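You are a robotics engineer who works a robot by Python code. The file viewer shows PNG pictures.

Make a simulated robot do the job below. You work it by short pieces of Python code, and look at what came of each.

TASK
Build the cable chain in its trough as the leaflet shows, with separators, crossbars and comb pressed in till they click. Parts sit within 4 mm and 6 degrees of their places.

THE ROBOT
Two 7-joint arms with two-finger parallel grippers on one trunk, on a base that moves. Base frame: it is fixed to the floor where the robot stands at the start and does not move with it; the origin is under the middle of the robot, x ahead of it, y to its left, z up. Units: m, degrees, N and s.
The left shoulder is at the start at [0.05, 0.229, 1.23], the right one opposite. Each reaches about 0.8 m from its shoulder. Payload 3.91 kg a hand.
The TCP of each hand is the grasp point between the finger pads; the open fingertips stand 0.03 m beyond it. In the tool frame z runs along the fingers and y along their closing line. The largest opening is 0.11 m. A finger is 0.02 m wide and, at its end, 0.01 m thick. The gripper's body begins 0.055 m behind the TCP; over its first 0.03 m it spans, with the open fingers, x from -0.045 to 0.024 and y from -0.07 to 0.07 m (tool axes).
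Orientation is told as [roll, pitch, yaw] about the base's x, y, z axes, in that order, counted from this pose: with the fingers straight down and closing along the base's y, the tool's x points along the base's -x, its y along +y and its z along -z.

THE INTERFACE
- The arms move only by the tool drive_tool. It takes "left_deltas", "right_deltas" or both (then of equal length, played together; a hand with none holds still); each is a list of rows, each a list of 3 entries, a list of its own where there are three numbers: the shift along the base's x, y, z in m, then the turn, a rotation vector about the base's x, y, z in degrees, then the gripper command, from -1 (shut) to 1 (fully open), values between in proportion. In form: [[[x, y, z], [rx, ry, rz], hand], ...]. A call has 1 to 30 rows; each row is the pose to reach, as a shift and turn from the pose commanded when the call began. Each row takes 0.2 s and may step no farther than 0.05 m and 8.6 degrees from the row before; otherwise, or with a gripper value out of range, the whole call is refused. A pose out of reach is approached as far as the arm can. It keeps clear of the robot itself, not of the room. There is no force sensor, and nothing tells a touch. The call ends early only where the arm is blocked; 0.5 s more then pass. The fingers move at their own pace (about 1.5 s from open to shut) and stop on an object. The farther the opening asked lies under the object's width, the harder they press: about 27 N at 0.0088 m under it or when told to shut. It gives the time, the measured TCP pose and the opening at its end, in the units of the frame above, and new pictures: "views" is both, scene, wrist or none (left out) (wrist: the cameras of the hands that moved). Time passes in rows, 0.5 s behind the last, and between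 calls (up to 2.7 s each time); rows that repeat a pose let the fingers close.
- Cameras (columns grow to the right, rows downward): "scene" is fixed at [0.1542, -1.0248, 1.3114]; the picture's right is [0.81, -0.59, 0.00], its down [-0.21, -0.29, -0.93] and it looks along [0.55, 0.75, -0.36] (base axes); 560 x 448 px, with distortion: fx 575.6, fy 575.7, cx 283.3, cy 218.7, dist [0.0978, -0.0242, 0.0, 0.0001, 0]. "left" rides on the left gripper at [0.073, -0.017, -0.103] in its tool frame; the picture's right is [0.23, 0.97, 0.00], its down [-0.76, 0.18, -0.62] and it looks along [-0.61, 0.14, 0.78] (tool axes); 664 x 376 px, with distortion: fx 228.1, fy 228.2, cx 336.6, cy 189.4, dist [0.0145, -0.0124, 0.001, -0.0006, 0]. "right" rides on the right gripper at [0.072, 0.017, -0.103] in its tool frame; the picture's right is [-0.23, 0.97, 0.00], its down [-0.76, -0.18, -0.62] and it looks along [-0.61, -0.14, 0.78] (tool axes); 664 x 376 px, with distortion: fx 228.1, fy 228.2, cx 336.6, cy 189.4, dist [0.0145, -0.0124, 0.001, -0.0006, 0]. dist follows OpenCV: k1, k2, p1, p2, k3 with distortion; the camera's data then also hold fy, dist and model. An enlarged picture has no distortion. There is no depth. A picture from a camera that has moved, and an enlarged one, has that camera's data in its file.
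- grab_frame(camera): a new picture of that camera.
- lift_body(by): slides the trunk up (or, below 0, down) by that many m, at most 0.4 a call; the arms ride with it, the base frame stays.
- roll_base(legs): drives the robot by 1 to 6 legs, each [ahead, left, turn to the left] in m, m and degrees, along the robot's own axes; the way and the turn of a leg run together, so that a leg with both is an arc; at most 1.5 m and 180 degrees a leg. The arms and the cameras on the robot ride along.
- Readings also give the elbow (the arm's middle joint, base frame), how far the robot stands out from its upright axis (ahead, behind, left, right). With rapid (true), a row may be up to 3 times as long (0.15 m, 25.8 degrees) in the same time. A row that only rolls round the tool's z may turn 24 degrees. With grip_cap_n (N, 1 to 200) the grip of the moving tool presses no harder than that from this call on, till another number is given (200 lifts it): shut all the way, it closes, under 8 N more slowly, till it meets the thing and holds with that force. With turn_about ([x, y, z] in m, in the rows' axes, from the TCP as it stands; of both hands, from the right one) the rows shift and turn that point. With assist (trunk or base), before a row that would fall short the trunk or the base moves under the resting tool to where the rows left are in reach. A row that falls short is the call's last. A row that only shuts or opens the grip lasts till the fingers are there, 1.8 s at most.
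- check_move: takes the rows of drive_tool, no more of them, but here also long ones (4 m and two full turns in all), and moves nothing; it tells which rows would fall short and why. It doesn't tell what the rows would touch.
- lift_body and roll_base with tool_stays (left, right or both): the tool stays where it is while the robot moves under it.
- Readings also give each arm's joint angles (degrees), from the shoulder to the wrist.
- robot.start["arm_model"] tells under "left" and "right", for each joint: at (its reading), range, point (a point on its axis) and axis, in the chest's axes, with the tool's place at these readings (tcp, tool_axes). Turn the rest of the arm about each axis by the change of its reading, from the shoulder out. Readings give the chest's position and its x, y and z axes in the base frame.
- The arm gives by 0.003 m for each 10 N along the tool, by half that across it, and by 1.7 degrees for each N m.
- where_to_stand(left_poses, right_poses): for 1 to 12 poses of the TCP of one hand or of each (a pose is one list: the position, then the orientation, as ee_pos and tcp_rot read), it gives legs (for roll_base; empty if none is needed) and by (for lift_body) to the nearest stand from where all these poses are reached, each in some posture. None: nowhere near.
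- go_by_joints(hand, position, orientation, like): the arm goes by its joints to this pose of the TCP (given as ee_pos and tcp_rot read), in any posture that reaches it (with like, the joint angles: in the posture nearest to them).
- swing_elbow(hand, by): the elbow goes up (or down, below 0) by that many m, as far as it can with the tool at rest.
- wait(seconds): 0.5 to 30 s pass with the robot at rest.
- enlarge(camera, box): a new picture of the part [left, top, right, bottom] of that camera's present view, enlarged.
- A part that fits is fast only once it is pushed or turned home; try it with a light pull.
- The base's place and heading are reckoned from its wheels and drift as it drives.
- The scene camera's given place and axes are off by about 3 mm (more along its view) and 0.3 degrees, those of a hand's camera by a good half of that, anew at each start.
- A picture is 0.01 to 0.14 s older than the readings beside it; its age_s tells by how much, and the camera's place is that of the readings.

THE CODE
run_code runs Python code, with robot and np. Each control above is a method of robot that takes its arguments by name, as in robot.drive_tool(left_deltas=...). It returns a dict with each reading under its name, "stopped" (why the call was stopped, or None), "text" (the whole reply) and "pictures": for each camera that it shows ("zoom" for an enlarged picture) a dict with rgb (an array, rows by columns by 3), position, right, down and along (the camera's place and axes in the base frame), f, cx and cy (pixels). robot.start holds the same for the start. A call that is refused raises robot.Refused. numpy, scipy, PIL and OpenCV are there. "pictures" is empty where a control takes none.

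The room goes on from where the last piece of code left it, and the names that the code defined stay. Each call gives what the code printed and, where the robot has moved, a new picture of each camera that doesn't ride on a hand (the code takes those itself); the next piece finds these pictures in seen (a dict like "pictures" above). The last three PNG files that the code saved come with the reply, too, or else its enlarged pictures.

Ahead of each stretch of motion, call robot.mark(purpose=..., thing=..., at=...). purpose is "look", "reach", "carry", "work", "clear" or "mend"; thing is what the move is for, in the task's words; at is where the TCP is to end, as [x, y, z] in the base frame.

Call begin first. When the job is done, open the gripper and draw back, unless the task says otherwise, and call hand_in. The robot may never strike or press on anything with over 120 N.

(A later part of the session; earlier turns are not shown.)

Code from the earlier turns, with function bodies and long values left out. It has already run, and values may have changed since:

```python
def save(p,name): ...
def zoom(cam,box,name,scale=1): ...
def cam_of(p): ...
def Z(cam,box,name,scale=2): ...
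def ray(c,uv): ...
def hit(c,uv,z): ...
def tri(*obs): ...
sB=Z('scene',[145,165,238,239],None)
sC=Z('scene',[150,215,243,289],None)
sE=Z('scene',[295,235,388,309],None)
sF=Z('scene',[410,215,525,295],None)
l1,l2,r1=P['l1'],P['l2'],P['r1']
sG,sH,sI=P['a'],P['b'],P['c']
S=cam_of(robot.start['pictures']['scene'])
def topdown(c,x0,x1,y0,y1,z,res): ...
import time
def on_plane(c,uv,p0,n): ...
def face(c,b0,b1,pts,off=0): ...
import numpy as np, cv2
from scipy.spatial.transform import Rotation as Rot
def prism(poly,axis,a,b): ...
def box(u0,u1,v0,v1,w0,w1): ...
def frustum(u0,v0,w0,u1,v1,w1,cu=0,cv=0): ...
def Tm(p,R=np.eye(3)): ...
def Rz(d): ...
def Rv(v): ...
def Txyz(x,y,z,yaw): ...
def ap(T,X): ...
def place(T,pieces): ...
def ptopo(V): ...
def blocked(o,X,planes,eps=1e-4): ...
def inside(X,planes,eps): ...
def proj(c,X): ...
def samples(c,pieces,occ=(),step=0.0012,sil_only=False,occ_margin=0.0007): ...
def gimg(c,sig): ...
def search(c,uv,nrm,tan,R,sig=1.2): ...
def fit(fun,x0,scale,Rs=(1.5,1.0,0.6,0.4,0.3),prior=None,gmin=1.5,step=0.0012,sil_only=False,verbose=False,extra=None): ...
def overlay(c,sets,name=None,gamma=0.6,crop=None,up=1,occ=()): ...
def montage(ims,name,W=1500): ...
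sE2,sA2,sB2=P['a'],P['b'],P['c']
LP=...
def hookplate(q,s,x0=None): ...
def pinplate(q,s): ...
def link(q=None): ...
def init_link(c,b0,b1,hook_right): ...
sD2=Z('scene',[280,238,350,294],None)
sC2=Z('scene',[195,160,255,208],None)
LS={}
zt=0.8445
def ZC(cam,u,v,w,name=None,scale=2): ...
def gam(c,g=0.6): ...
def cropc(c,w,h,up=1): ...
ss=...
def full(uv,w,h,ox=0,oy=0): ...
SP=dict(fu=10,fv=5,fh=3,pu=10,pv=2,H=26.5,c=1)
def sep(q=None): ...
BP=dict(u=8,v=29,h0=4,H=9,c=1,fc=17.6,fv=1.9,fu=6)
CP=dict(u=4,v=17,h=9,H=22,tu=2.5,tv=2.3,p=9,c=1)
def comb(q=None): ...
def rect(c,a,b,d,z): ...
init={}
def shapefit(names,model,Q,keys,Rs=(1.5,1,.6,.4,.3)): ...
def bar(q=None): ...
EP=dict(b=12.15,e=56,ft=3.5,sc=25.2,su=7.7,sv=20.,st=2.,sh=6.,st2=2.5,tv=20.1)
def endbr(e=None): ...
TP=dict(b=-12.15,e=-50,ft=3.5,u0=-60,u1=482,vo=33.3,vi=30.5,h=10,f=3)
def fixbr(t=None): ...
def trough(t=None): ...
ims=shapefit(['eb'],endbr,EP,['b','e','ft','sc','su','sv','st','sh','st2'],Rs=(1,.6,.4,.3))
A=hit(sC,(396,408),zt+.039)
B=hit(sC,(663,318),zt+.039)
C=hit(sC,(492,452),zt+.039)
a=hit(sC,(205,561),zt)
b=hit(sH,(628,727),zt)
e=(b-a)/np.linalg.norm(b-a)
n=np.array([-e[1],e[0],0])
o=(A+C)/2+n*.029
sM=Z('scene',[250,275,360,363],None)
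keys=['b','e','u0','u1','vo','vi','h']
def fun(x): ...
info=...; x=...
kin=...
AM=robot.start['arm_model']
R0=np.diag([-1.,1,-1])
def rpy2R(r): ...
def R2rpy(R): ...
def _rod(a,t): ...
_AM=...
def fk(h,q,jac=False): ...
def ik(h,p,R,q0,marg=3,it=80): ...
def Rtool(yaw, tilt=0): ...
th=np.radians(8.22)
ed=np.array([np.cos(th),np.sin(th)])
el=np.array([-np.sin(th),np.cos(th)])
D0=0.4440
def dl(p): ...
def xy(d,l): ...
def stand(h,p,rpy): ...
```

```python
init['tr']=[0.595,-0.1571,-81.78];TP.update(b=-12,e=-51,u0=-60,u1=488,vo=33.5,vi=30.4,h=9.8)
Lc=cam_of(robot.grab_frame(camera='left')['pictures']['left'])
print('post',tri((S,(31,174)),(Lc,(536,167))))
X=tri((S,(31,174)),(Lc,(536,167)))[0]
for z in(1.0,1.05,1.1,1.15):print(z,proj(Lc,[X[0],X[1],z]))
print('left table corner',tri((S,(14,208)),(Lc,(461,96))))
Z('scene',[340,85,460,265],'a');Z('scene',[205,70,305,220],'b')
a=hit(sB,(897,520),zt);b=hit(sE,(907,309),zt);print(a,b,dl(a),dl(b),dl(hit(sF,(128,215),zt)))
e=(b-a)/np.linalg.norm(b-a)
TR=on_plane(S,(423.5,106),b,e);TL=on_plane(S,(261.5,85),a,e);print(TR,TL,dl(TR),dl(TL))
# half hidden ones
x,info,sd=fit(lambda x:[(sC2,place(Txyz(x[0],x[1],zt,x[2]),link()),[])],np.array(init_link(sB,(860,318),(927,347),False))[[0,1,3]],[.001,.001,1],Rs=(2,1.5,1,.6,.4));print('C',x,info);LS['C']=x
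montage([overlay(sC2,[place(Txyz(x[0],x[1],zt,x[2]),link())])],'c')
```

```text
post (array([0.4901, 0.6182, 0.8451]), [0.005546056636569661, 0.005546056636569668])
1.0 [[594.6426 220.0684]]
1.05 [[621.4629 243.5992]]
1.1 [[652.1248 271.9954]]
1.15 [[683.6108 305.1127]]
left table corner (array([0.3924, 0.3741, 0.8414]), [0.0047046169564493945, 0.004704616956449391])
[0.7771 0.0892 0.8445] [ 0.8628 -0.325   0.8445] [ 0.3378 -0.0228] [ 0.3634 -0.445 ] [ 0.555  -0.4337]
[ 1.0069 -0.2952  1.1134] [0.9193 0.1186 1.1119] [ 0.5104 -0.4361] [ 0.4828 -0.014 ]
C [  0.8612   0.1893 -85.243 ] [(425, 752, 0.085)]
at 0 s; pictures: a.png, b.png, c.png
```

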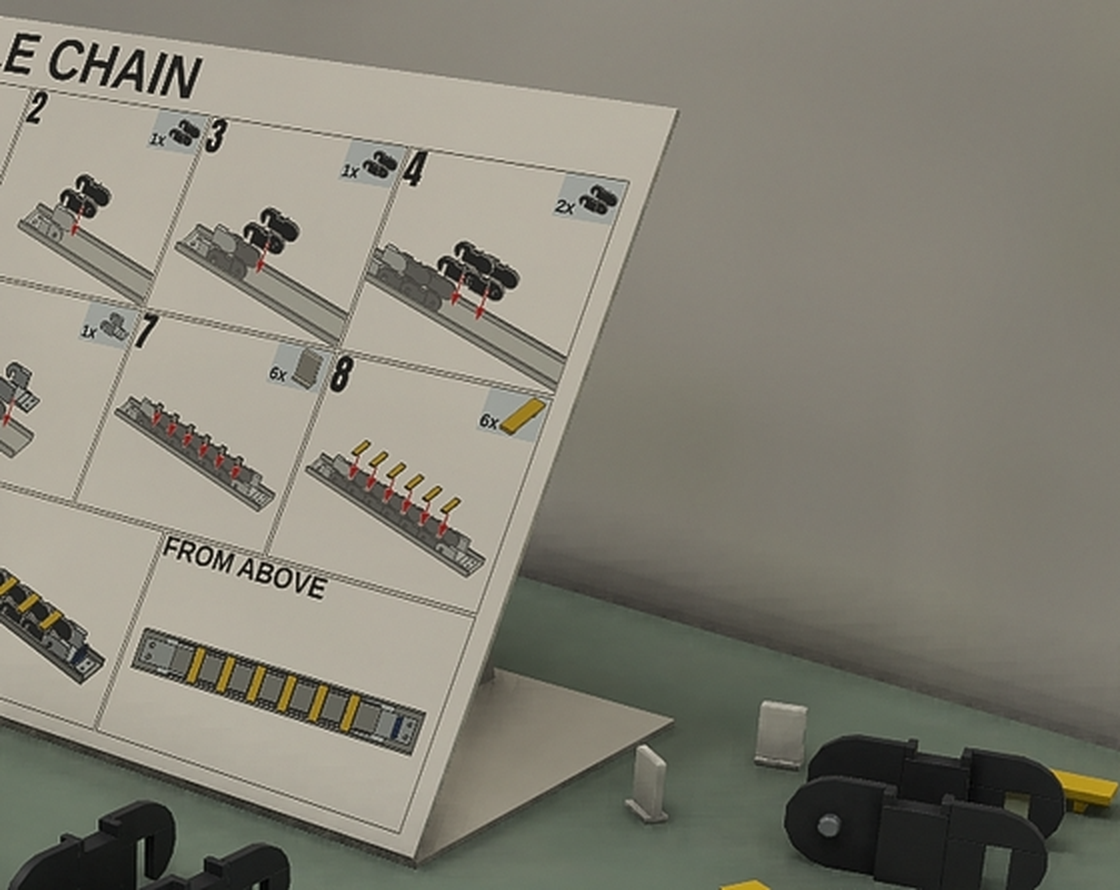

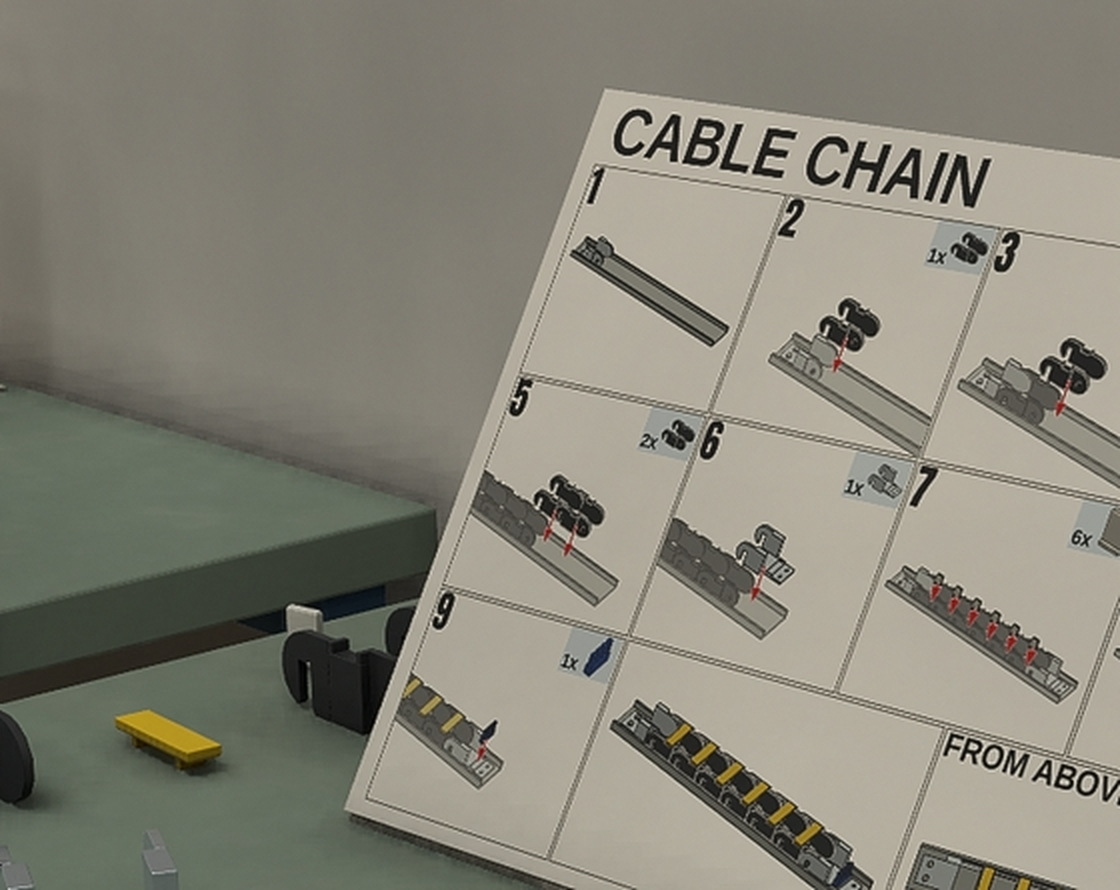

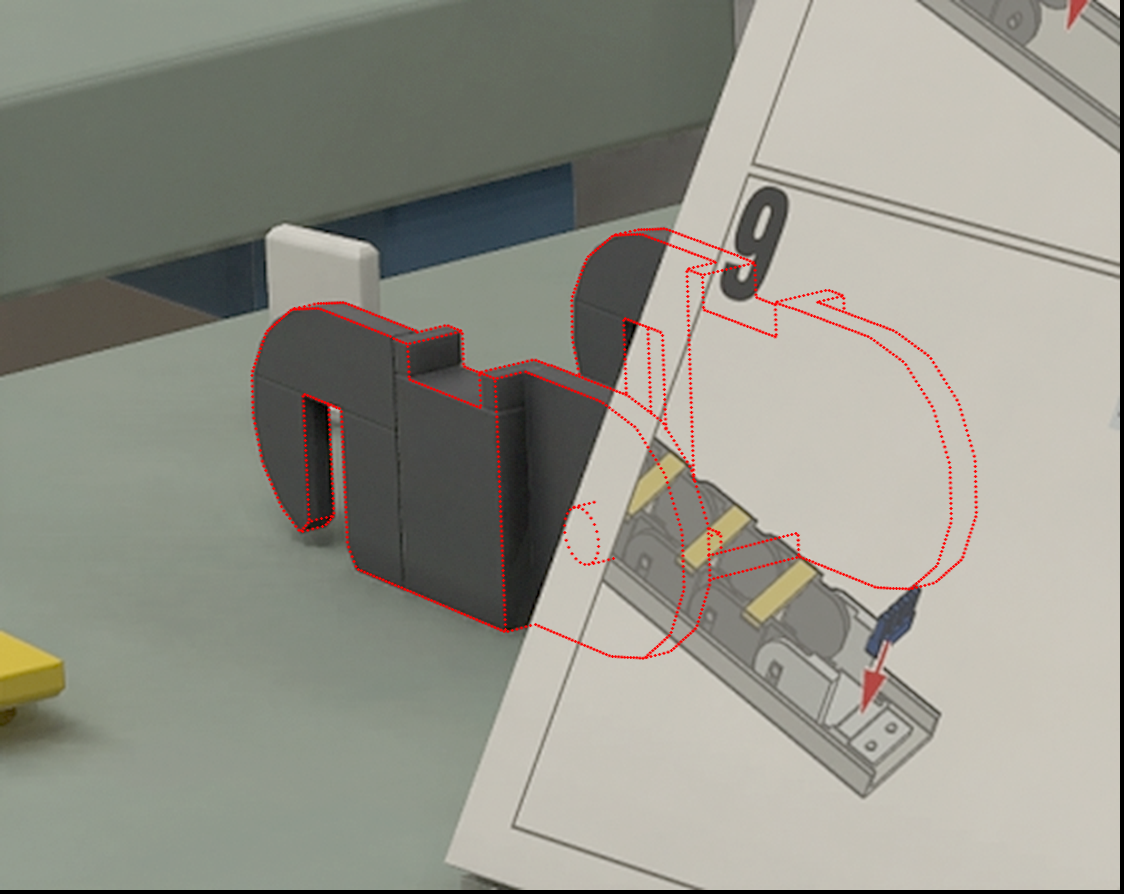

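```python
def standT(d,l,hd,z=1.2295):
    p=xy(d,l);return Tm([p[0],p[1],z],Rz(hd+8.22))
rng=np.random.default_rng(0)
def family(h,C,p,R,n=40):
    Ci=np.linalg.inv(C);pl=ap(Ci,p);Rl=Ci[:3,:3]@R;m=_AM[h];out=[]
    for i in range(n):
        q0=np.array([rng.uniform(0,140),rng.uniform(0,100),rng.uniform(-120,20),rng.uniform(20,130),rng.uniform(-120,120),rng.uniform(20,110),rng.uniform(-170,170)])
        q,e=ik(h,pl,Rl,q0,it=50)
        if e<5e-4 and q[5]>0 and abs(q[4])<130 and q[2]<40: out.append(np.r_[q,ap(C,fk(h,q)[2][3])])
    return np.array(out)
def summ(F):
    if len(F)==0:return 'none'
    s=''
    for G in(F[F[:,6]<-60],F[(F[:,6]>=-60)]):
        if len(G): s+=' j7[%d,%d] elbz[%.2f,%.2f] j4 %d;'%(G[:,6].min(),G[:,6].max(),G[:,9].min(),G[:,9].max(),G[:,3].mean())
    return s
Ttr=Txyz(init['tr'][0],init['tr'][1],zt+.003,init['tr'][2])
slot=lambda k,w=0.045: ap(Ttr,[0.06*k,0,w])
t=time.time()
for st in [(-0.28,-0.30,0,1.2295),(-0.19,-0.2,-25,1.2295)]:
    C=standT(*st);print(st)
    for nm,p,yaw in [('A',np.r_[LS['A'][:2],.89],118.5),('B',np.r_[LS['B'][:2],.89],-86.6),('C',np.r_[LS['C'][:2],.89],-85.2),('D',np.r_[LS['D'][:2],.89],-169.7),('p1',slot(1),-81.8),('p3',slot(3),-81.8),('p5',slot(5),-81.8)]:
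        print(' ',nm,'hookside',summ(family('left',C,p,Rtool(yaw),20)),'| pinside',summ(family('left',C,p,Rtool(yaw+180),20)))
print(time.time()-t)
```

```text
(-0.28, -0.3, 0, 1.2295)
  A hookside  j7[-38,-26] elbz[1.08,1.29] j4 109; | pinside  j7[138,153] elbz[1.06,1.35] j4 109;
  B hookside  j7[98,103] elbz[1.14,1.26] j4 73; | pinside  j7[-81,-76] elbz[1.10,1.26] j4 73;
  C hookside none | pinside none
  D hookside none | pinside none
  p1 hookside  j7[161,169] elbz[1.04,1.32] j4 93; | pinside  j7[-15,-6] elbz[1.06,1.29] j4 93;
  p3 hookside  j7[165,169] elbz[1.08,1.26] j4 71; | pinside  j7[-16,-7] elbz[1.06,1.26] j4 71;
  p5 hookside none | pinside none
(-0.19, -0.2, -25, 1.2295)
  A hookside none | pinside none
  B hookside  j7[127,135] elbz[1.17,1.27] j4 120; | pinside  j7[-73,-73] elbz[1.38,1.38] j4 120; j7[-47,-38] elbz[1.23,1.36] j4 120;
  C hookside  j7[114,117] elbz[1.14,1.25] j4 73; | pinside  j7[-66,-62] elbz[1.11,1.25] j4 73;
  D hookside  j7[85,95] elbz[1.13,1.28] j4 71; | pinside  j7[-93,-84] elbz[1.06,1.27] j4 71;
  p1 hookside  j7[-158,-142] elbz[1.06,1.28] j4 114; | pinside  j7[20,37] elbz[1.06,1.34] j4 114;
  p3 hookside  j7[-166,-155] elbz[1.05,1.18] j4 88; | pinside  j7[13,25] elbz[1.06,1.32] j4 88;
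  p5 hookside none | pinside none
12.182400226593018
at 0 s; pictures: none, as the robot has not moved
```

```python
ST=dict(robot.start)
def Ttool(h,st=None):
    st=st or ST;return Tm(np.array(st[h+'_ee_pos']),rpy2R(st[h+'_tcp_rot']))
def Tcam(c):
    R=np.c_[c['right'],c['down'],c['along']];return Tm(c['position'],Rot.from_matrix(R).as_matrix())
def with_T(c,T):
    d=c.copy();d['position']=T[:3,3];d['right']=T[:3,0];d['down']=T[:3,1];d['along']=T[:3,2];return d
inv=np.linalg.inv
for h,c in(('left',l1),('right',r1)):print(inv(Ttool(h))@Tcam(c))
fL=Z('left',[100,80,330,230],'a');fR=Z('left',[380,130,600,300],'b')
l1t=with_T(l1,inv(Ttool('left'))@Tcam(l1));l2t=with_T(l2,inv(Ttool('left'))@Tcam(l2))
for uv in[(268,110),(271,270),(243,105),(50,610),(0,430)]:print(uv,on_plane(l1t,uv,np.array([0,-.055,0]),np.array([0,1,0]))*1000)
for uv in[(1215,462),(1282,332)]:print(uv,on_plane(l1t,uv,np.array([0,.055,0]),np.array([0,1,0]))*1000)
for uv in[(1191,155),(1160,147),(1130,140),(1095,150),(1060,188),(1025,235),(950,237),(830,345),(670,490),(830,548)]:print(uv,on_plane(l2t,uv,np.array([.009,0,0]),np.array([1,0,0]))*1000)
```

```text
[[ 0.2268 -0.7598 -0.6093  0.0745]
 [ 0.9739  0.177   0.1418 -0.0174]
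 [ 0.0001 -0.6255  0.7802 -0.1032]
 [ 0.      0.      0.      1.    ]]
[[-0.2263 -0.7609 -0.6081  0.0726]
 [ 0.9741 -0.1761 -0.1421  0.0181]
 [ 0.001  -0.6245  0.7811 -0.1035]
 [ 0.      0.      0.      1.    ]]
(268, 110) [ 17.2678 -55.      16.2706]
(271, 270) [  0.3454 -55.      16.1803]
(243, 105) [ 20.4557 -55.       9.5508]
(50, 610) [  0.1394 -55.     -33.8762]
(0, 430) [ 17.6953 -55.     -36.0819]
(1215, 462) [-9.2445 55.     30.3412]
(1282, 332) [ 9.7321 55.     30.738 ]
(1191, 155) [  9.     -60.5209  33.4204]
(1160, 147) [  9.     -64.3702  33.7948]
(1130, 140) [  9.     -68.0118  33.9519]
(1095, 150) [  9.     -70.4559  29.2839]
(1060, 188) [  9.     -70.1773  18.2122]
(1025, 235) [  9.     -69.1894   6.6476]
(950, 237) [  9.     -75.0993   3.3554]
(830, 345) [  9.     -75.2253 -17.9961]
(670, 490) [  9.     -75.2838 -38.4835]
(830, 548) [  9.     -62.7877 -41.6581]
at 0 s; pictures: a.png, b.png
```

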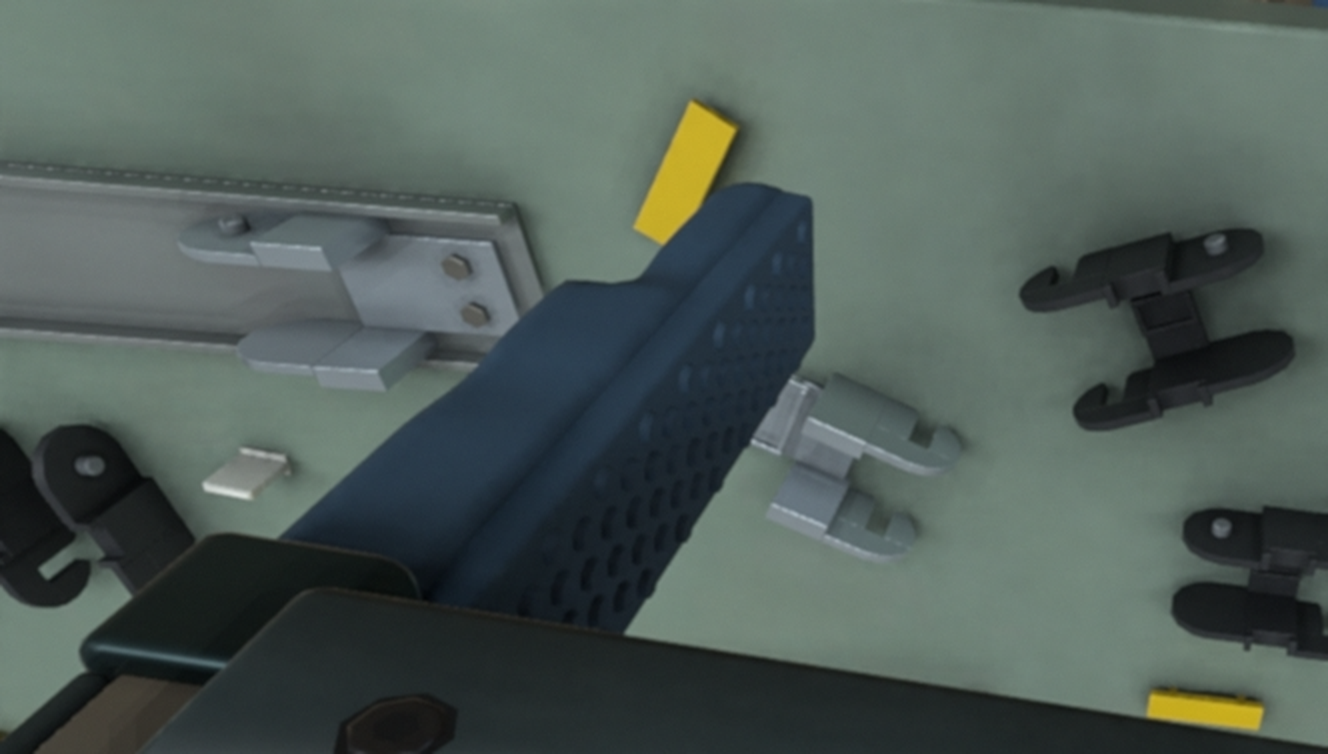

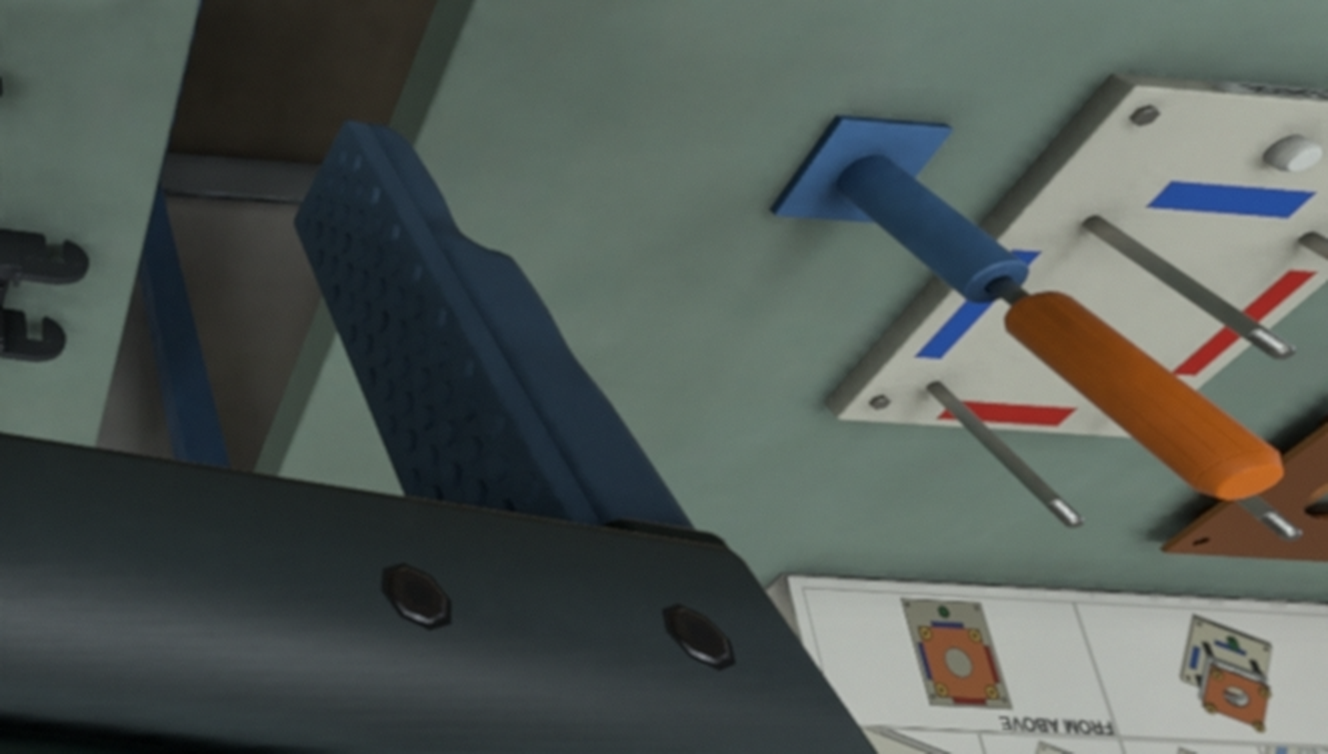

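```python
mot=r'''
from scipy.interpolate import PchipInterpolator
CMD={};GRIP={'left':1.0,'right':1.0};LOG=[]
def upd(r):
    for k,v in r.items():
        if k not in('pictures','text'): ST[k]=v
    return r
def g_of(w): return float(np.clip(2*w/0.11-1,-1,1))
def pose(p,yaw,tilt=0): return Tm(np.array(p,float),Rtool(yaw,tilt))
def yaw_of(T): return np.degrees(np.arctan2(T[1,1],T[0,1]))-90
def _split(R):
    # R = Rz(yaw) * lean * R0
    y=yaw_of(Tm([0,0,0],R));return y,np.degrees(Rot.from_matrix(Rz(-y)@R@R0.T).as_rotvec())
def path(h,wps,v=0.04,w=8.0,start=None,g0=None,ease=True):
    """wps: list of dict(T=pose, g=grip, spin=+-1 forces the way round, v=step, n=min rows). Returns list of (T,g)"""
    T0=CMD[h] if start is None else start;g=GRIP[h] if g0 is None else g0
    y,ln=_split(T0[:3,:3]);K=[np.r_[T0[:3,3],y,ln,g]];ts=[0.]
    for p in wps:
        y2,l2=_split(p['T'][:3,:3]);dy=(y2-K[-1][3]+180)%360-180
        if p.get('spin') and dy*p['spin']<0: dy+=360*p['spin']
        g=p.get('g',g);k=np.r_[p['T'][:3,3],K[-1][3]+dy,l2,g]
        ts.append(ts[-1]+max(np.linalg.norm(k[:3]-K[-1][:3])/p.get('v',v),np.hypot(dy,np.linalg.norm(l2-K[-1][4:7]))/w,p.get('n',0.3)));K.append(k)
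    K=np.array(K);ts=np.array(ts);f=PchipInterpolator(ts,K) if len(K)>2 else (lambda t:K[0]+np.outer(t/ts[-1],K[1]-K[0]))
    tt=np.linspace(0,ts[-1],600);Q=f(tt);dQ=np.diff(Q,axis=0)
    cost=np.maximum.reduce([np.linalg.norm(dQ[:,:3],axis=1)/max(v,0.001),np.linalg.norm(dQ[:,3:7],axis=1)/w,np.diff(tt)]);s=np.r_[0,np.cumsum(cost)];Ls=s[-1]
    n=int(np.ceil(Ls+(0.9 if ease and Ls>2.5 else -1e-6)));n=max(n,1);wts=np.ones(n)
    if ease and n>=4: wts[0]=.6;wts[-1]=.5
    Q=f(np.interp(np.cumsum(wts)/wts.sum()*Ls,s,tt))
    return [(Tm(q[:3],Rz(q[3])@Rv(q[4:7])@R0),float(np.clip(q[7],-1,1))) for q in Q]
def rows_of(T0,pl):
    out=[];prev=np.zeros(3)
    for T,g in pl:
        rv=np.degrees(Rot.from_matrix(T[:3,:3]@T0[:3,:3].T).as_rotvec());a=np.linalg.norm(rv)
        if a>1e-6:
            alt=rv-360*rv/a
            if np.linalg.norm(alt-prev)<np.linalg.norm(rv-prev): rv=alt
        prev=rv;out.append([[float(x) for x in T[:3,3]-T0[:3,3]],[float(x) for x in rv],g])
    return out
def brief(h):
    T=Ttool(h);print(h,'t=%.1f'%ST['time'],'pos',T[:3,3],'err',((T[:3,3]-CMD[h][:3,3])*1000).round(1),np.degrees(Rot.from_matrix(T[:3,:3]@CMD[h][:3,:3].T).as_rotvec()).round(2),'w',ST[h+'_gripper_width'],'q',ST[h+'_joint angles'],'elb',ST[h+'_elbow'],'chest',ST['chest position'][2])
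def check(h,pl):
    if len(pl)>30: pl=[pl[int(round(i))] for i in np.linspace(0,len(pl)-1,30)]
    return robot.check_move(**{h+'_deltas':rows_of(CMD[h],pl)})['text']
def run(h,pl,other=None,**kw):
    o='left' if h=='right' else 'right'
    if other:
        n=max(len(pl),len(other));pl=pl+[pl[-1]]*(n-len(pl));other=other+[other[-1]]*(n-len(other))
    nch=int(np.ceil(len(pl)/30));sz=int(np.ceil(len(pl)/nch))
    for i in range(0,len(pl),sz):
        a={h+'_deltas':rows_of(CMD[h],pl[i:i+sz])}
        if other:a[o+'_deltas']=rows_of(CMD[o],other[i:i+sz])
        r=upd(robot.drive_tool(**a,**kw));LOG.append(r['text'])
        if r['stopped'] or 'short' in r['text']:
            print('STOPPED',r['stopped'],r['text']);CMD[h]=Ttool(h);GRIP[h]=pl[i:i+sz][-1][1]
            if other:CMD[o]=Ttool(o)
            raise RuntimeError('stopped')
        CMD[h],GRIP[h]=pl[i:i+sz][-1]
        if other:CMD[o],GRIP[o]=other[i:i+sz][-1]
    brief(h)
    if other:brief(o)
    return r
def mark(purpose,thing,T): robot.mark(purpose=purpose,thing=thing,at=[round(float(x),4) for x in (T[:3,3] if np.ndim(T)==2 else T)])
def chestT(): return Tm(np.array(ST['chest position']),Rot.from_matrix(np.array(ST['chest axes']).T).as_matrix())
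def leg_to(x,y,hd):
    C=chestT();h0=np.degrees(np.arctan2(C[1,0],C[0,0]));t=(hd-h0+180)%360-180;d=Rz(-(h0+t/2))[:2,:2]@(np.array([x,y])-C[:2,3]);d=d/np.sinc(t/360)
    return [float(d[0]),float(d[1]),float(t)]
def up(T,dz): T=T.copy();T[2,3]+=dz;return T
def fingers(w):
    w=w*500;out=[]
    for s in(1,-1):
        a,b=sorted([s*w,s*(w+11.5)]);out.append(box(-10,10,a,b,5,30.5));a,b=sorted([s*w,s*(w+17)]);out.append(box(-10.5,10.5,a,b,-45,6))
    return out
BODY=[box(-45,25,-85,85,-95,-55)]
'''
open('mot.py','w').write(mot);exec(mot)
for h in('left','right'):CMD[h]=Ttool(h)
OBS0={'left':[Z('left',b,None) for b in([225,100,400,230],[40,90,240,240])],'right':[Z('right',[340,90,620,250],None)]}
CM=standT(-0.27,-0.28,0);print(CM[:2,3],leg_to(*CM[:2,3],8.22))
D=chestT()@inv(CM)   # future world -> present world
TB=pose(np.r_[LS['B'][:2],zt+0.046],93.3)
pl=path('left',[dict(T=D@up(TB,.2),g=.45),dict(T=D@TB),dict(T=D@up(TB,.1)),dict(T=D@pose(slot(1,.12),98.2)),dict(T=D@pose(slot(1,.046),98.2))]);print(len(pl),check('left',pl))
```

```text
[ 0.2122 -0.2522] [0.19459967415102972, -0.26689575853753966, 8.219999999999999]
38 every row is in reach
at 0 s; pictures: scene, 086_zoom.png, 087_zoom.png, 088_zoom.png
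```

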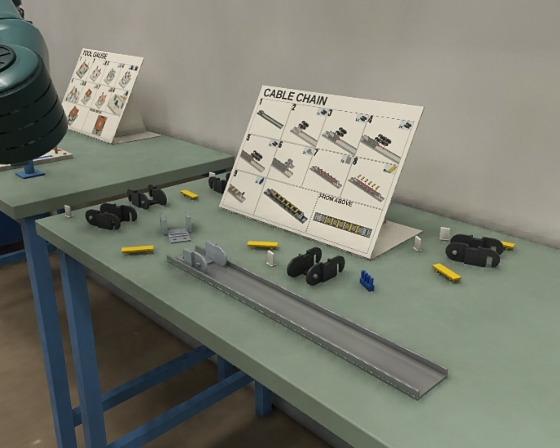

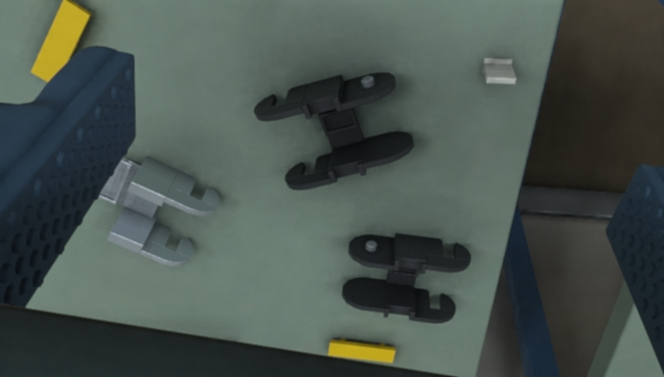

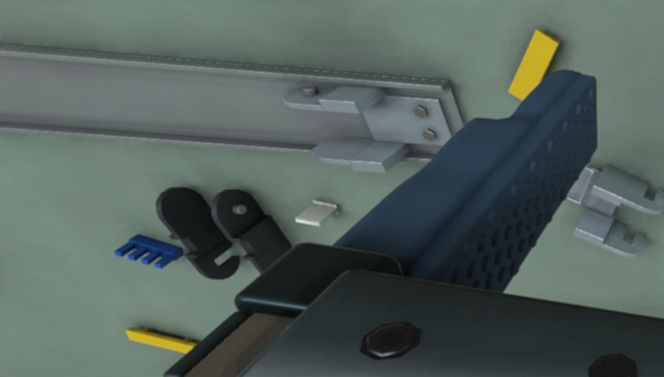

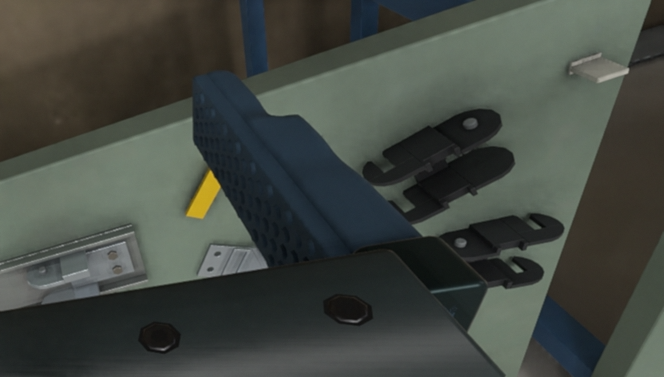

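```python
def roll(x,y,hd,legs=None):
    C0=chestT();r=upd(robot.roll_base(legs=legs or [leg_to(x,y,hd)]));print(r['text'])
    for h in CMD: CMD[h]=Ttool(h)
    return r
mark('reach','link',(CM@inv(chestT())@CMD['left']))
r=roll(*CM[:2,3],8.22)
for h in('left','right'):
    p=robot.grab_frame(camera=h)['pictures'][h];save(p,h+'.png')
```

```text
time: 3.0
left_ee_pos: [0.5773, -0.0502, 1.1644]
left_tcp_rot: [0.0, 0.0, 8.6]
left_gripper_width: 0.1098
left_joint angles: [105.2, 41.6, -84.1, 112.4, -73.1, 100.2, -107.1]
left_elbow: [0.4344, 0.2082, 1.2969]
right_ee_pos: [0.539, -0.3861, 1.1345]
right_tcp_rot: [-0.1, 0.0, 8.6]
right_gripper_width: 0.1098
right_joint angles: [84.0, 51.0, -61.0, 134.3, -75.2, 109.9, -95.0]
right_elbow: [0.5416, -0.6681, 1.2185]
trunk travel left (down, up): [-0.45, 0.053]
robot x, y, heading: [0.2094, -0.2533, 8.4]
stands out: [0.435, 0.295, 0.481, 0.527]
chest position: [0.2131, -0.252, 1.2292]
chest axes: [[0.9888, 0.1491, 0.0004], [-0.1491, 0.9888, -0.0003], [-0.0004, 0.0003, 1.0]]
at 3 s; pictures: scene, left.png, right.png
```

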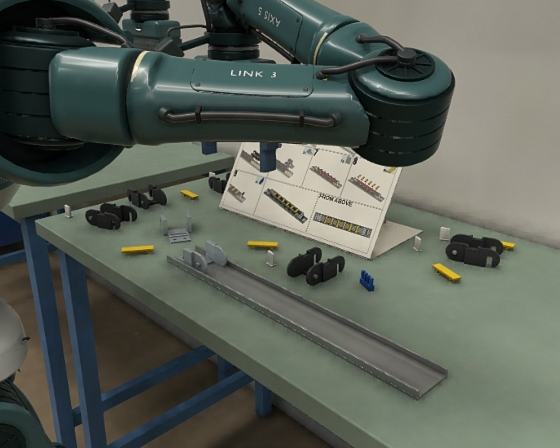

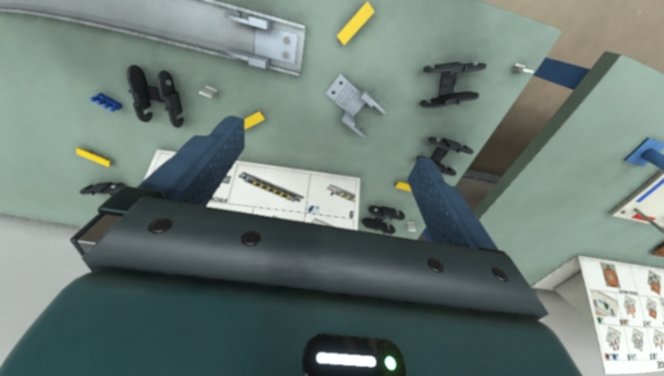

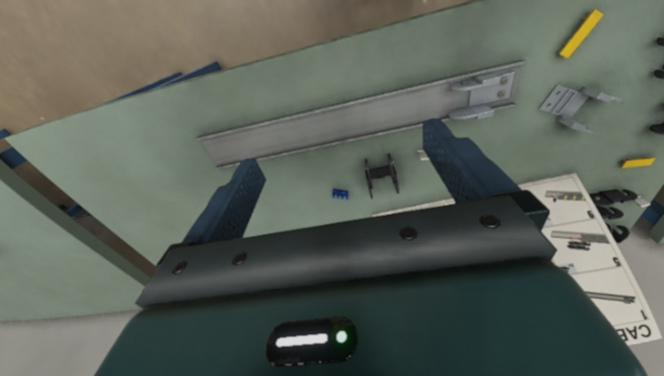

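```python
Z('right',[560,160,664,260],'a');Z('right',[330,145,435,205],'b');Z('scene',[0,150,200,448],'c')
```

```text
at 3 s; pictures: a.png, b.png, c.png
```

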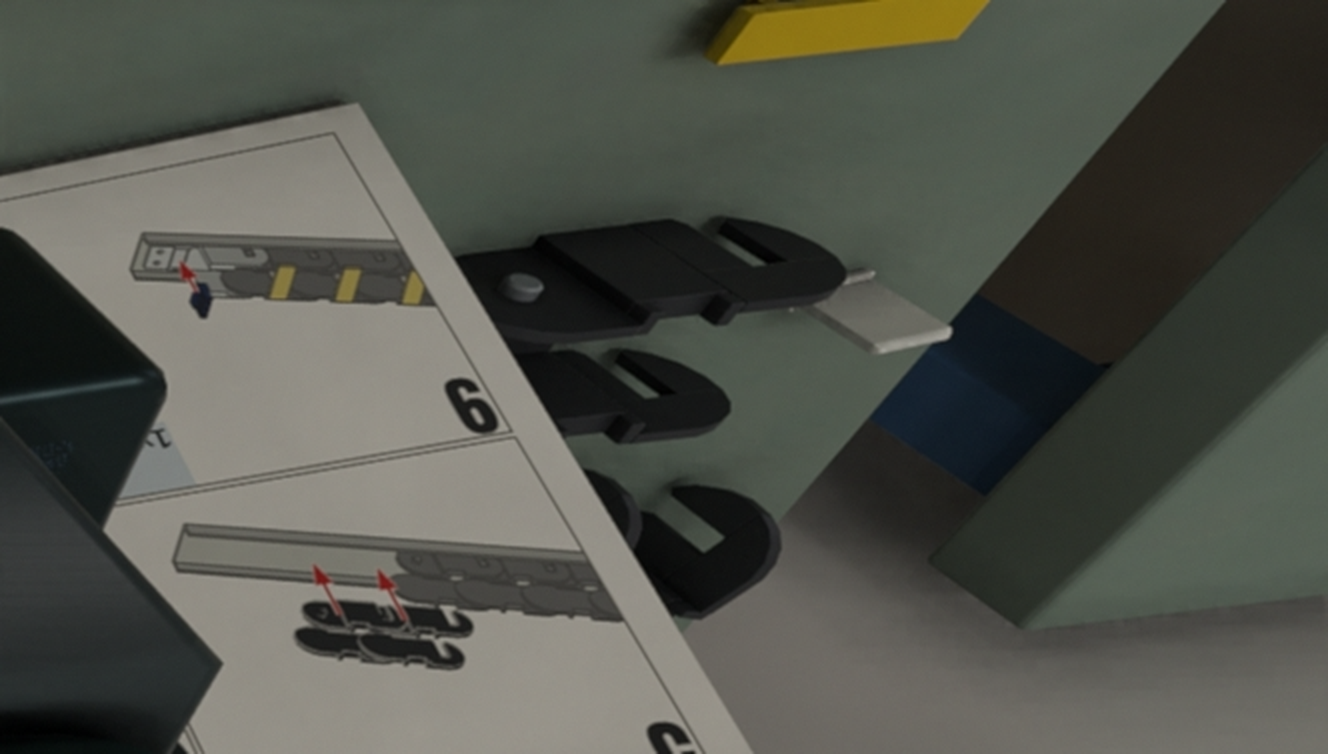

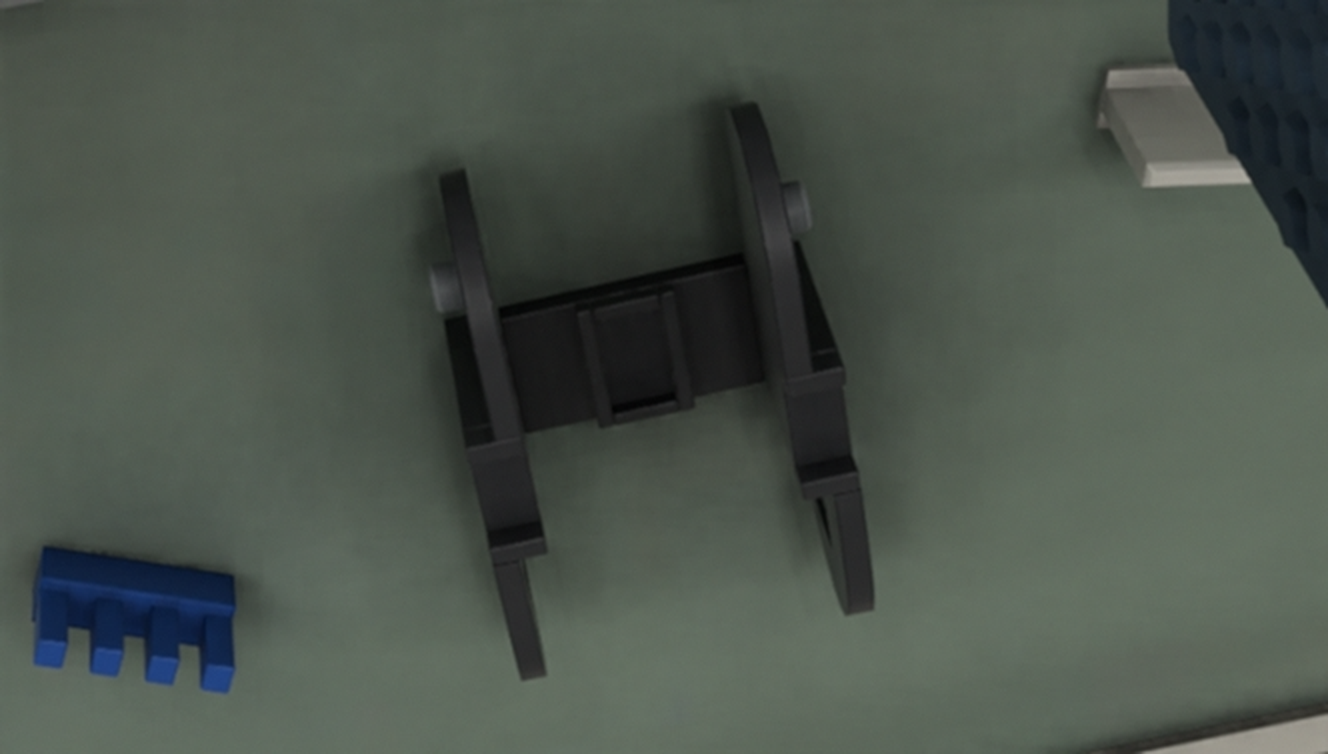

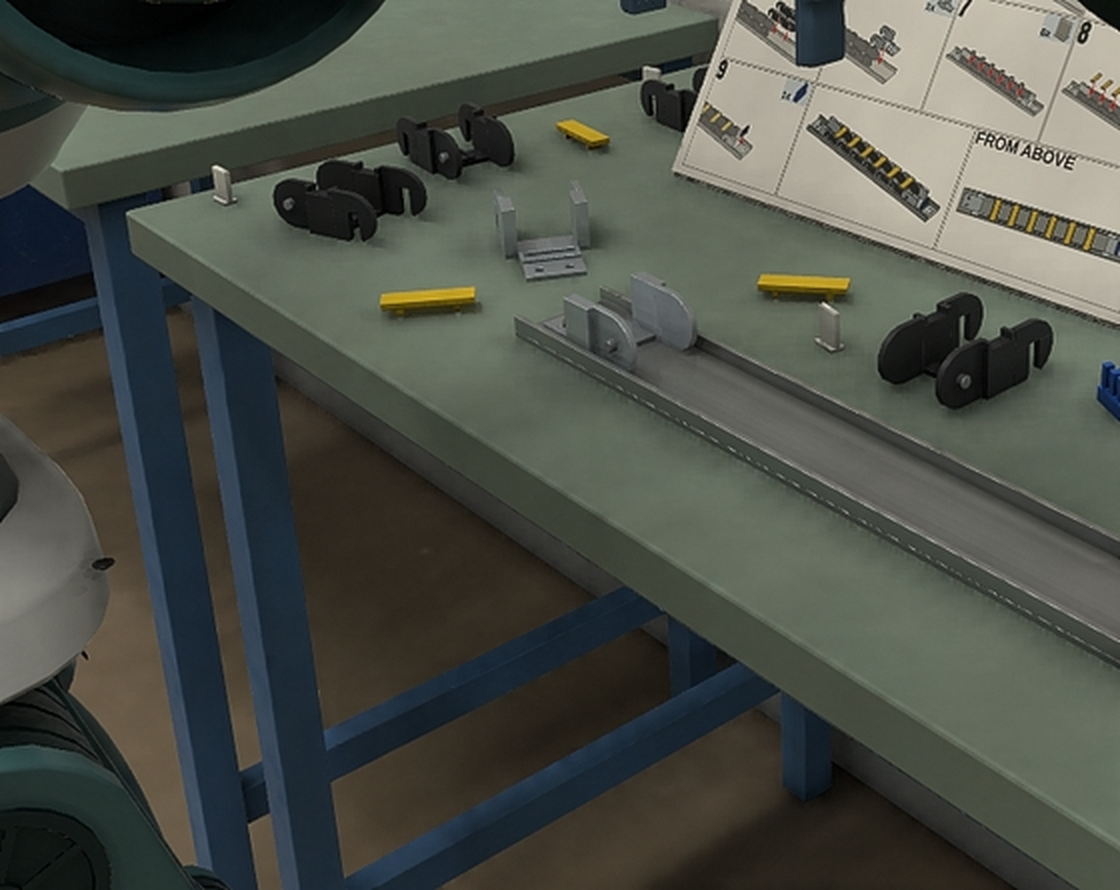

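```python
vis=r'''
XN={'left':Tm([0.073,-0.017,-0.103],Rot.from_matrix(np.array([[.2268,-.7603,-.6087],[.974,.1766,.142],[0,-.625,.7806]])).as_matrix()),
    'right':Tm([0.072,0.017,-0.103],Rot.from_matrix(np.array([[-.2268,-.7603,-.6087],[.974,-.1766,-.142],[0,-.625,.7806]])).as_matrix())}
HC=dict(f=228.1,fy=228.2,cx=336.6,cy=189.4,dist=np.array([0.0145,-0.0124,0.001,-0.0006,0]))
def dT(x): return Tm(np.asarray(x[:3])/1000,Rv(x[3:6]))
def vec(T): return np.r_[T[:3,3]*1000,np.degrees(Rot.from_matrix(T[:3,:3]).as_rotvec())]
def xyy(T): return np.r_[T[:3,3],np.degrees(np.arctan2(T[1,0],T[0,0]))]
CC={'left':np.eye(4),'right':np.eye(4),'scene':np.eye(4)}   # corrections in camera axes
def shot(cam,pts,marg=0.008,minw=None,scale=2):
    if cam=='scene': raw=with_T(S,Tcam(S)@CC['scene']);asp=448/560;W,H=560,448;minw=minw or 80
    else: raw=with_T(HC,Ttool(cam)@XN[cam]@CC[cam]);asp=376/664;W,H=664,376;minw=minw or 100
    pts=np.vstack(pts);uv=proj(raw,pts);m=marg*raw['f']/np.median((pts-raw['position'])@raw['along'])
    lo=np.maximum(uv.min(0)-m,0);hi=np.minimum(uv.max(0)+m,[W,H]);c=(lo+hi)/2;w=min(W,max(hi[0]-lo[0],(hi[1]-lo[1])/asp,minw));h=w*asp
    c=np.clip(c,[w/2,h/2],[W-w/2,H-h/2])
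    z=Z(cam,[c[0]-w/2,c[1]-h/2,c[0]+w/2,c[1]+h/2],None,scale);z['Traw']=Tcam(z);z['cam']=cam
    z=with_T(z,z['Traw']@CC[cam]);z['occ']=[]
    if cam!='scene':
        z['w']=ST[cam+'_gripper_width'];z['Ttool']=z['Traw']@inv(XN[cam]);z['occ']=place(z['Ttool'],fingers(z['w'])+BODY)
    return z
def coarse(c,pieces,T,occ=(),R=10,yaws=(0,),sig=2.0):
    im=gimg(c,sig);gx=cv2.Sobel(im,cv2.CV_32F,1,0,ksize=3)/8;gy=cv2.Sobel(im,cv2.CV_32F,0,1,ksize=3)/8
    Jxx,Jxy,Jyy=(gx*gx).sum(2),(gx*gy).sum(2),(gy*gy).sum(2);best=None;H,W=Jxx.shape
    for dy in yaws:
        T2=T@Txyz(0,0,0,dy);pcs=place(T2,pieces);I,J,t,SIL=samples(c,pcs,occ,0.002);V=np.vstack(pcs)
        if len(I)<10:continue
        X=V[I]+(V[J]-V[I])*t[:,None];uv=proj(c,X);tan=proj(c,X+(V[J]-V[I])*0.01)-uv;tan/=np.linalg.norm(tan,axis=1)[:,None]+1e-12;nx,ny=-tan[:,1],tan[:,0]
        ppm=c['f']/np.median((X-c['position'])@c['along'])/1000;st=max(2,int(R*ppm/30));g=np.arange(-int(R*ppm/st),int(R*ppm/st)+1)*st
        U=np.clip(np.round(uv[:,0])[None,None,:].astype(int)+g[None,:,None],0,W-1);Vv=np.clip(np.round(uv[:,1])[None,None,:].astype(int)+g[:,None,None],0,H-1)
        e=np.sqrt(np.maximum(Jxx[Vv,U]*nx*nx+2*Jxy[Vv,U]*nx*ny+Jyy[Vv,U]*ny*ny,0));sc=(np.sqrt(np.minimum(e,8))*np.where(SIL,1,.5)).mean(2)
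        i,j=np.unravel_index(sc.argmax(),sc.shape)
        if best is None or sc[i,j]>best[0]:
            m=X.mean(0);p=hit(c,proj(c,m)[0]+[g[j],g[i]],m[2]);T3=T2.copy();T3[:3,3]+=p-m;best=(sc[i,j],T3)
    return best[1] if best else T
DOF={3:[1e3,1e3,1e-3,1e-3,1e-3,1e3],4:[1e3,1e3,1e3,1e-3,1e-3,1e3],6:[1e3]*6}
def refine(cs,pieces,T,dof=4,occ=(),Rs=(1.5,1,.6,.4,.3),prior=None,step=0.0012,**kw):
    if isinstance(cs,dict):cs=[cs]
    pr=np.array(DOF[dof] if prior is None else prior,float);act=pr>0.01
    def TT(x): y=np.zeros(6);y[act]=x;return T@dT(y)
    def fun(x):
        p=place(TT(x),pieces);return [(c,p,list(c.get('occ',[]))+list(occ)) for c in cs]
    x,info,sd=fit(fun,np.zeros(act.sum()),1,Rs=Rs,prior=pr[act],step=step,**kw)
    return TT(x),info
def locate(cam,pieces,T,dof=4,occ=(),R=10,yaws=(-3,0,3),**kw):
    c=shot(cam,place(T,pieces),R/1000+0.004) if isinstance(cam,str) else cam
    T1=coarse(c,pieces,T,list(c.get('occ',[]))+list(occ),R,yaws) if R else T
    T2,info=refine(c,pieces,T1,dof,occ,**kw);return T2,info,c
'''
open('vis.py','w').write(vis);exec(vis)
LINK,SEP,BAR,COMB,EB,FIX,TRO=link(),sep(),bar(),comb(),endbr(),fixbr(),trough()
MOD={k:LINK for k in 'ABCDEF'};MOD.update({k:SEP for k in['s1','s2','s3','s4','s5','s6']});MOD.update({k:BAR for k in['b1','b2','b3','b4','b5','b6']});MOD.update(cb=COMB,eb=EB,tr=FIX)
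W={k:Txyz(v[0],v[1],zt,v[2]) for k,v in list(LS.items())+list(init.items())};W['tr']=Txyz(init['tr'][0],init['tr'][1],zt+.003,init['tr'][2])
SC={'A':sA2,'B':sB2,'C':sC2,'D':sD2,'E':sE2,'tr':sC};SC.update(ss)
OBS=[]  # (view id, object, cam dict, fitted T)
ims=[]
for k in W:
    T,info,c=locate(SC[k],MOD[k],W[k],3,R=3,yaws=(0,),step=0.0012 if k in 'ABCDE' or k in('eb','tr') else .0007);c['Traw']=Tcam(c);c['cam']='scene';W[k]=T;OBS.append(('scene',k,c,T))
for cam,names in(('left',['A','B','C','D','eb','tr','b1','cb','s3','b4']),('right',['D','eb','tr','b1','cb','b2'])):
    for k in names:
        T,info,c=locate(cam,MOD[k],W[k],3,occ=place(W[k],TRO) if k=='tr' else (),R=14,Rs=(2.5,1.5,1,.6));OBS.append((cam+'M',k,c,T));print(cam,k,vec(inv(W[k])@T)[5].round(1),(T-W[k])[:3,3]*1000,info)
        im=overlay(c,[place(T,MOD[k])],crop=15);ims.append(cv2.resize(im,None,fx=.6,fy=.6,interpolation=cv2.INTER_AREA))
montage(ims,'a',1600)
```

```text
left A 0.4 [-10.2691  -2.7858   0.    ] [(820, 937, 0.246)]
left B 0.3 [-9.3754 -0.8416  0.    ] [(622, 728, 0.18)]
left C 0.6 [-7.0409  0.3531  0.    ] [(457, 490, 0.179)]
left D 0.2 [-2.1098 -7.7234 -0.    ] [(749, 863, 0.273)]
left eb 0.4 [-8.5682 -4.6143  0.    ] [(742, 891, 0.306)]
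left tr 0.3 [-9.1114 -9.5145  0.    ] [(411, 559, 0.153)]
left b1 0.4 [-9.6255 -5.3277  0.    ] [(163, 176, 0.095)]
left cb -0.3 [-4.8234 -7.8809  0.    ] [(273, 278, 0.169)]
left s3 -2.1 [-6.4045 -6.2724  0.    ] [(149, 158, 0.145)]
left b4 0.4 [-3.4743 -7.6973  0.    ] [(237, 252, 0.103)]
right D 0.3 [1.1413 0.5556 0.    ] [(859, 916, 0.17)]
right eb 0.5 [-5.7567 -0.9958  0.    ] [(721, 833, 0.155)]
right tr 0.5 [-4.4056 -2.4504  0.    ] [(484, 487, 0.201)]
right b1 0.6 [-4.8614 -0.6591  0.    ] [(186, 187, 0.054)]
right cb 0.6 [-1.6915  1.0405  0.    ] [(270, 279, 0.184)]
right b2 0.4 [-6.1351  4.1748  0.    ] [(114, 115, 0.057)]
at 3 s; pictures: a.png
```

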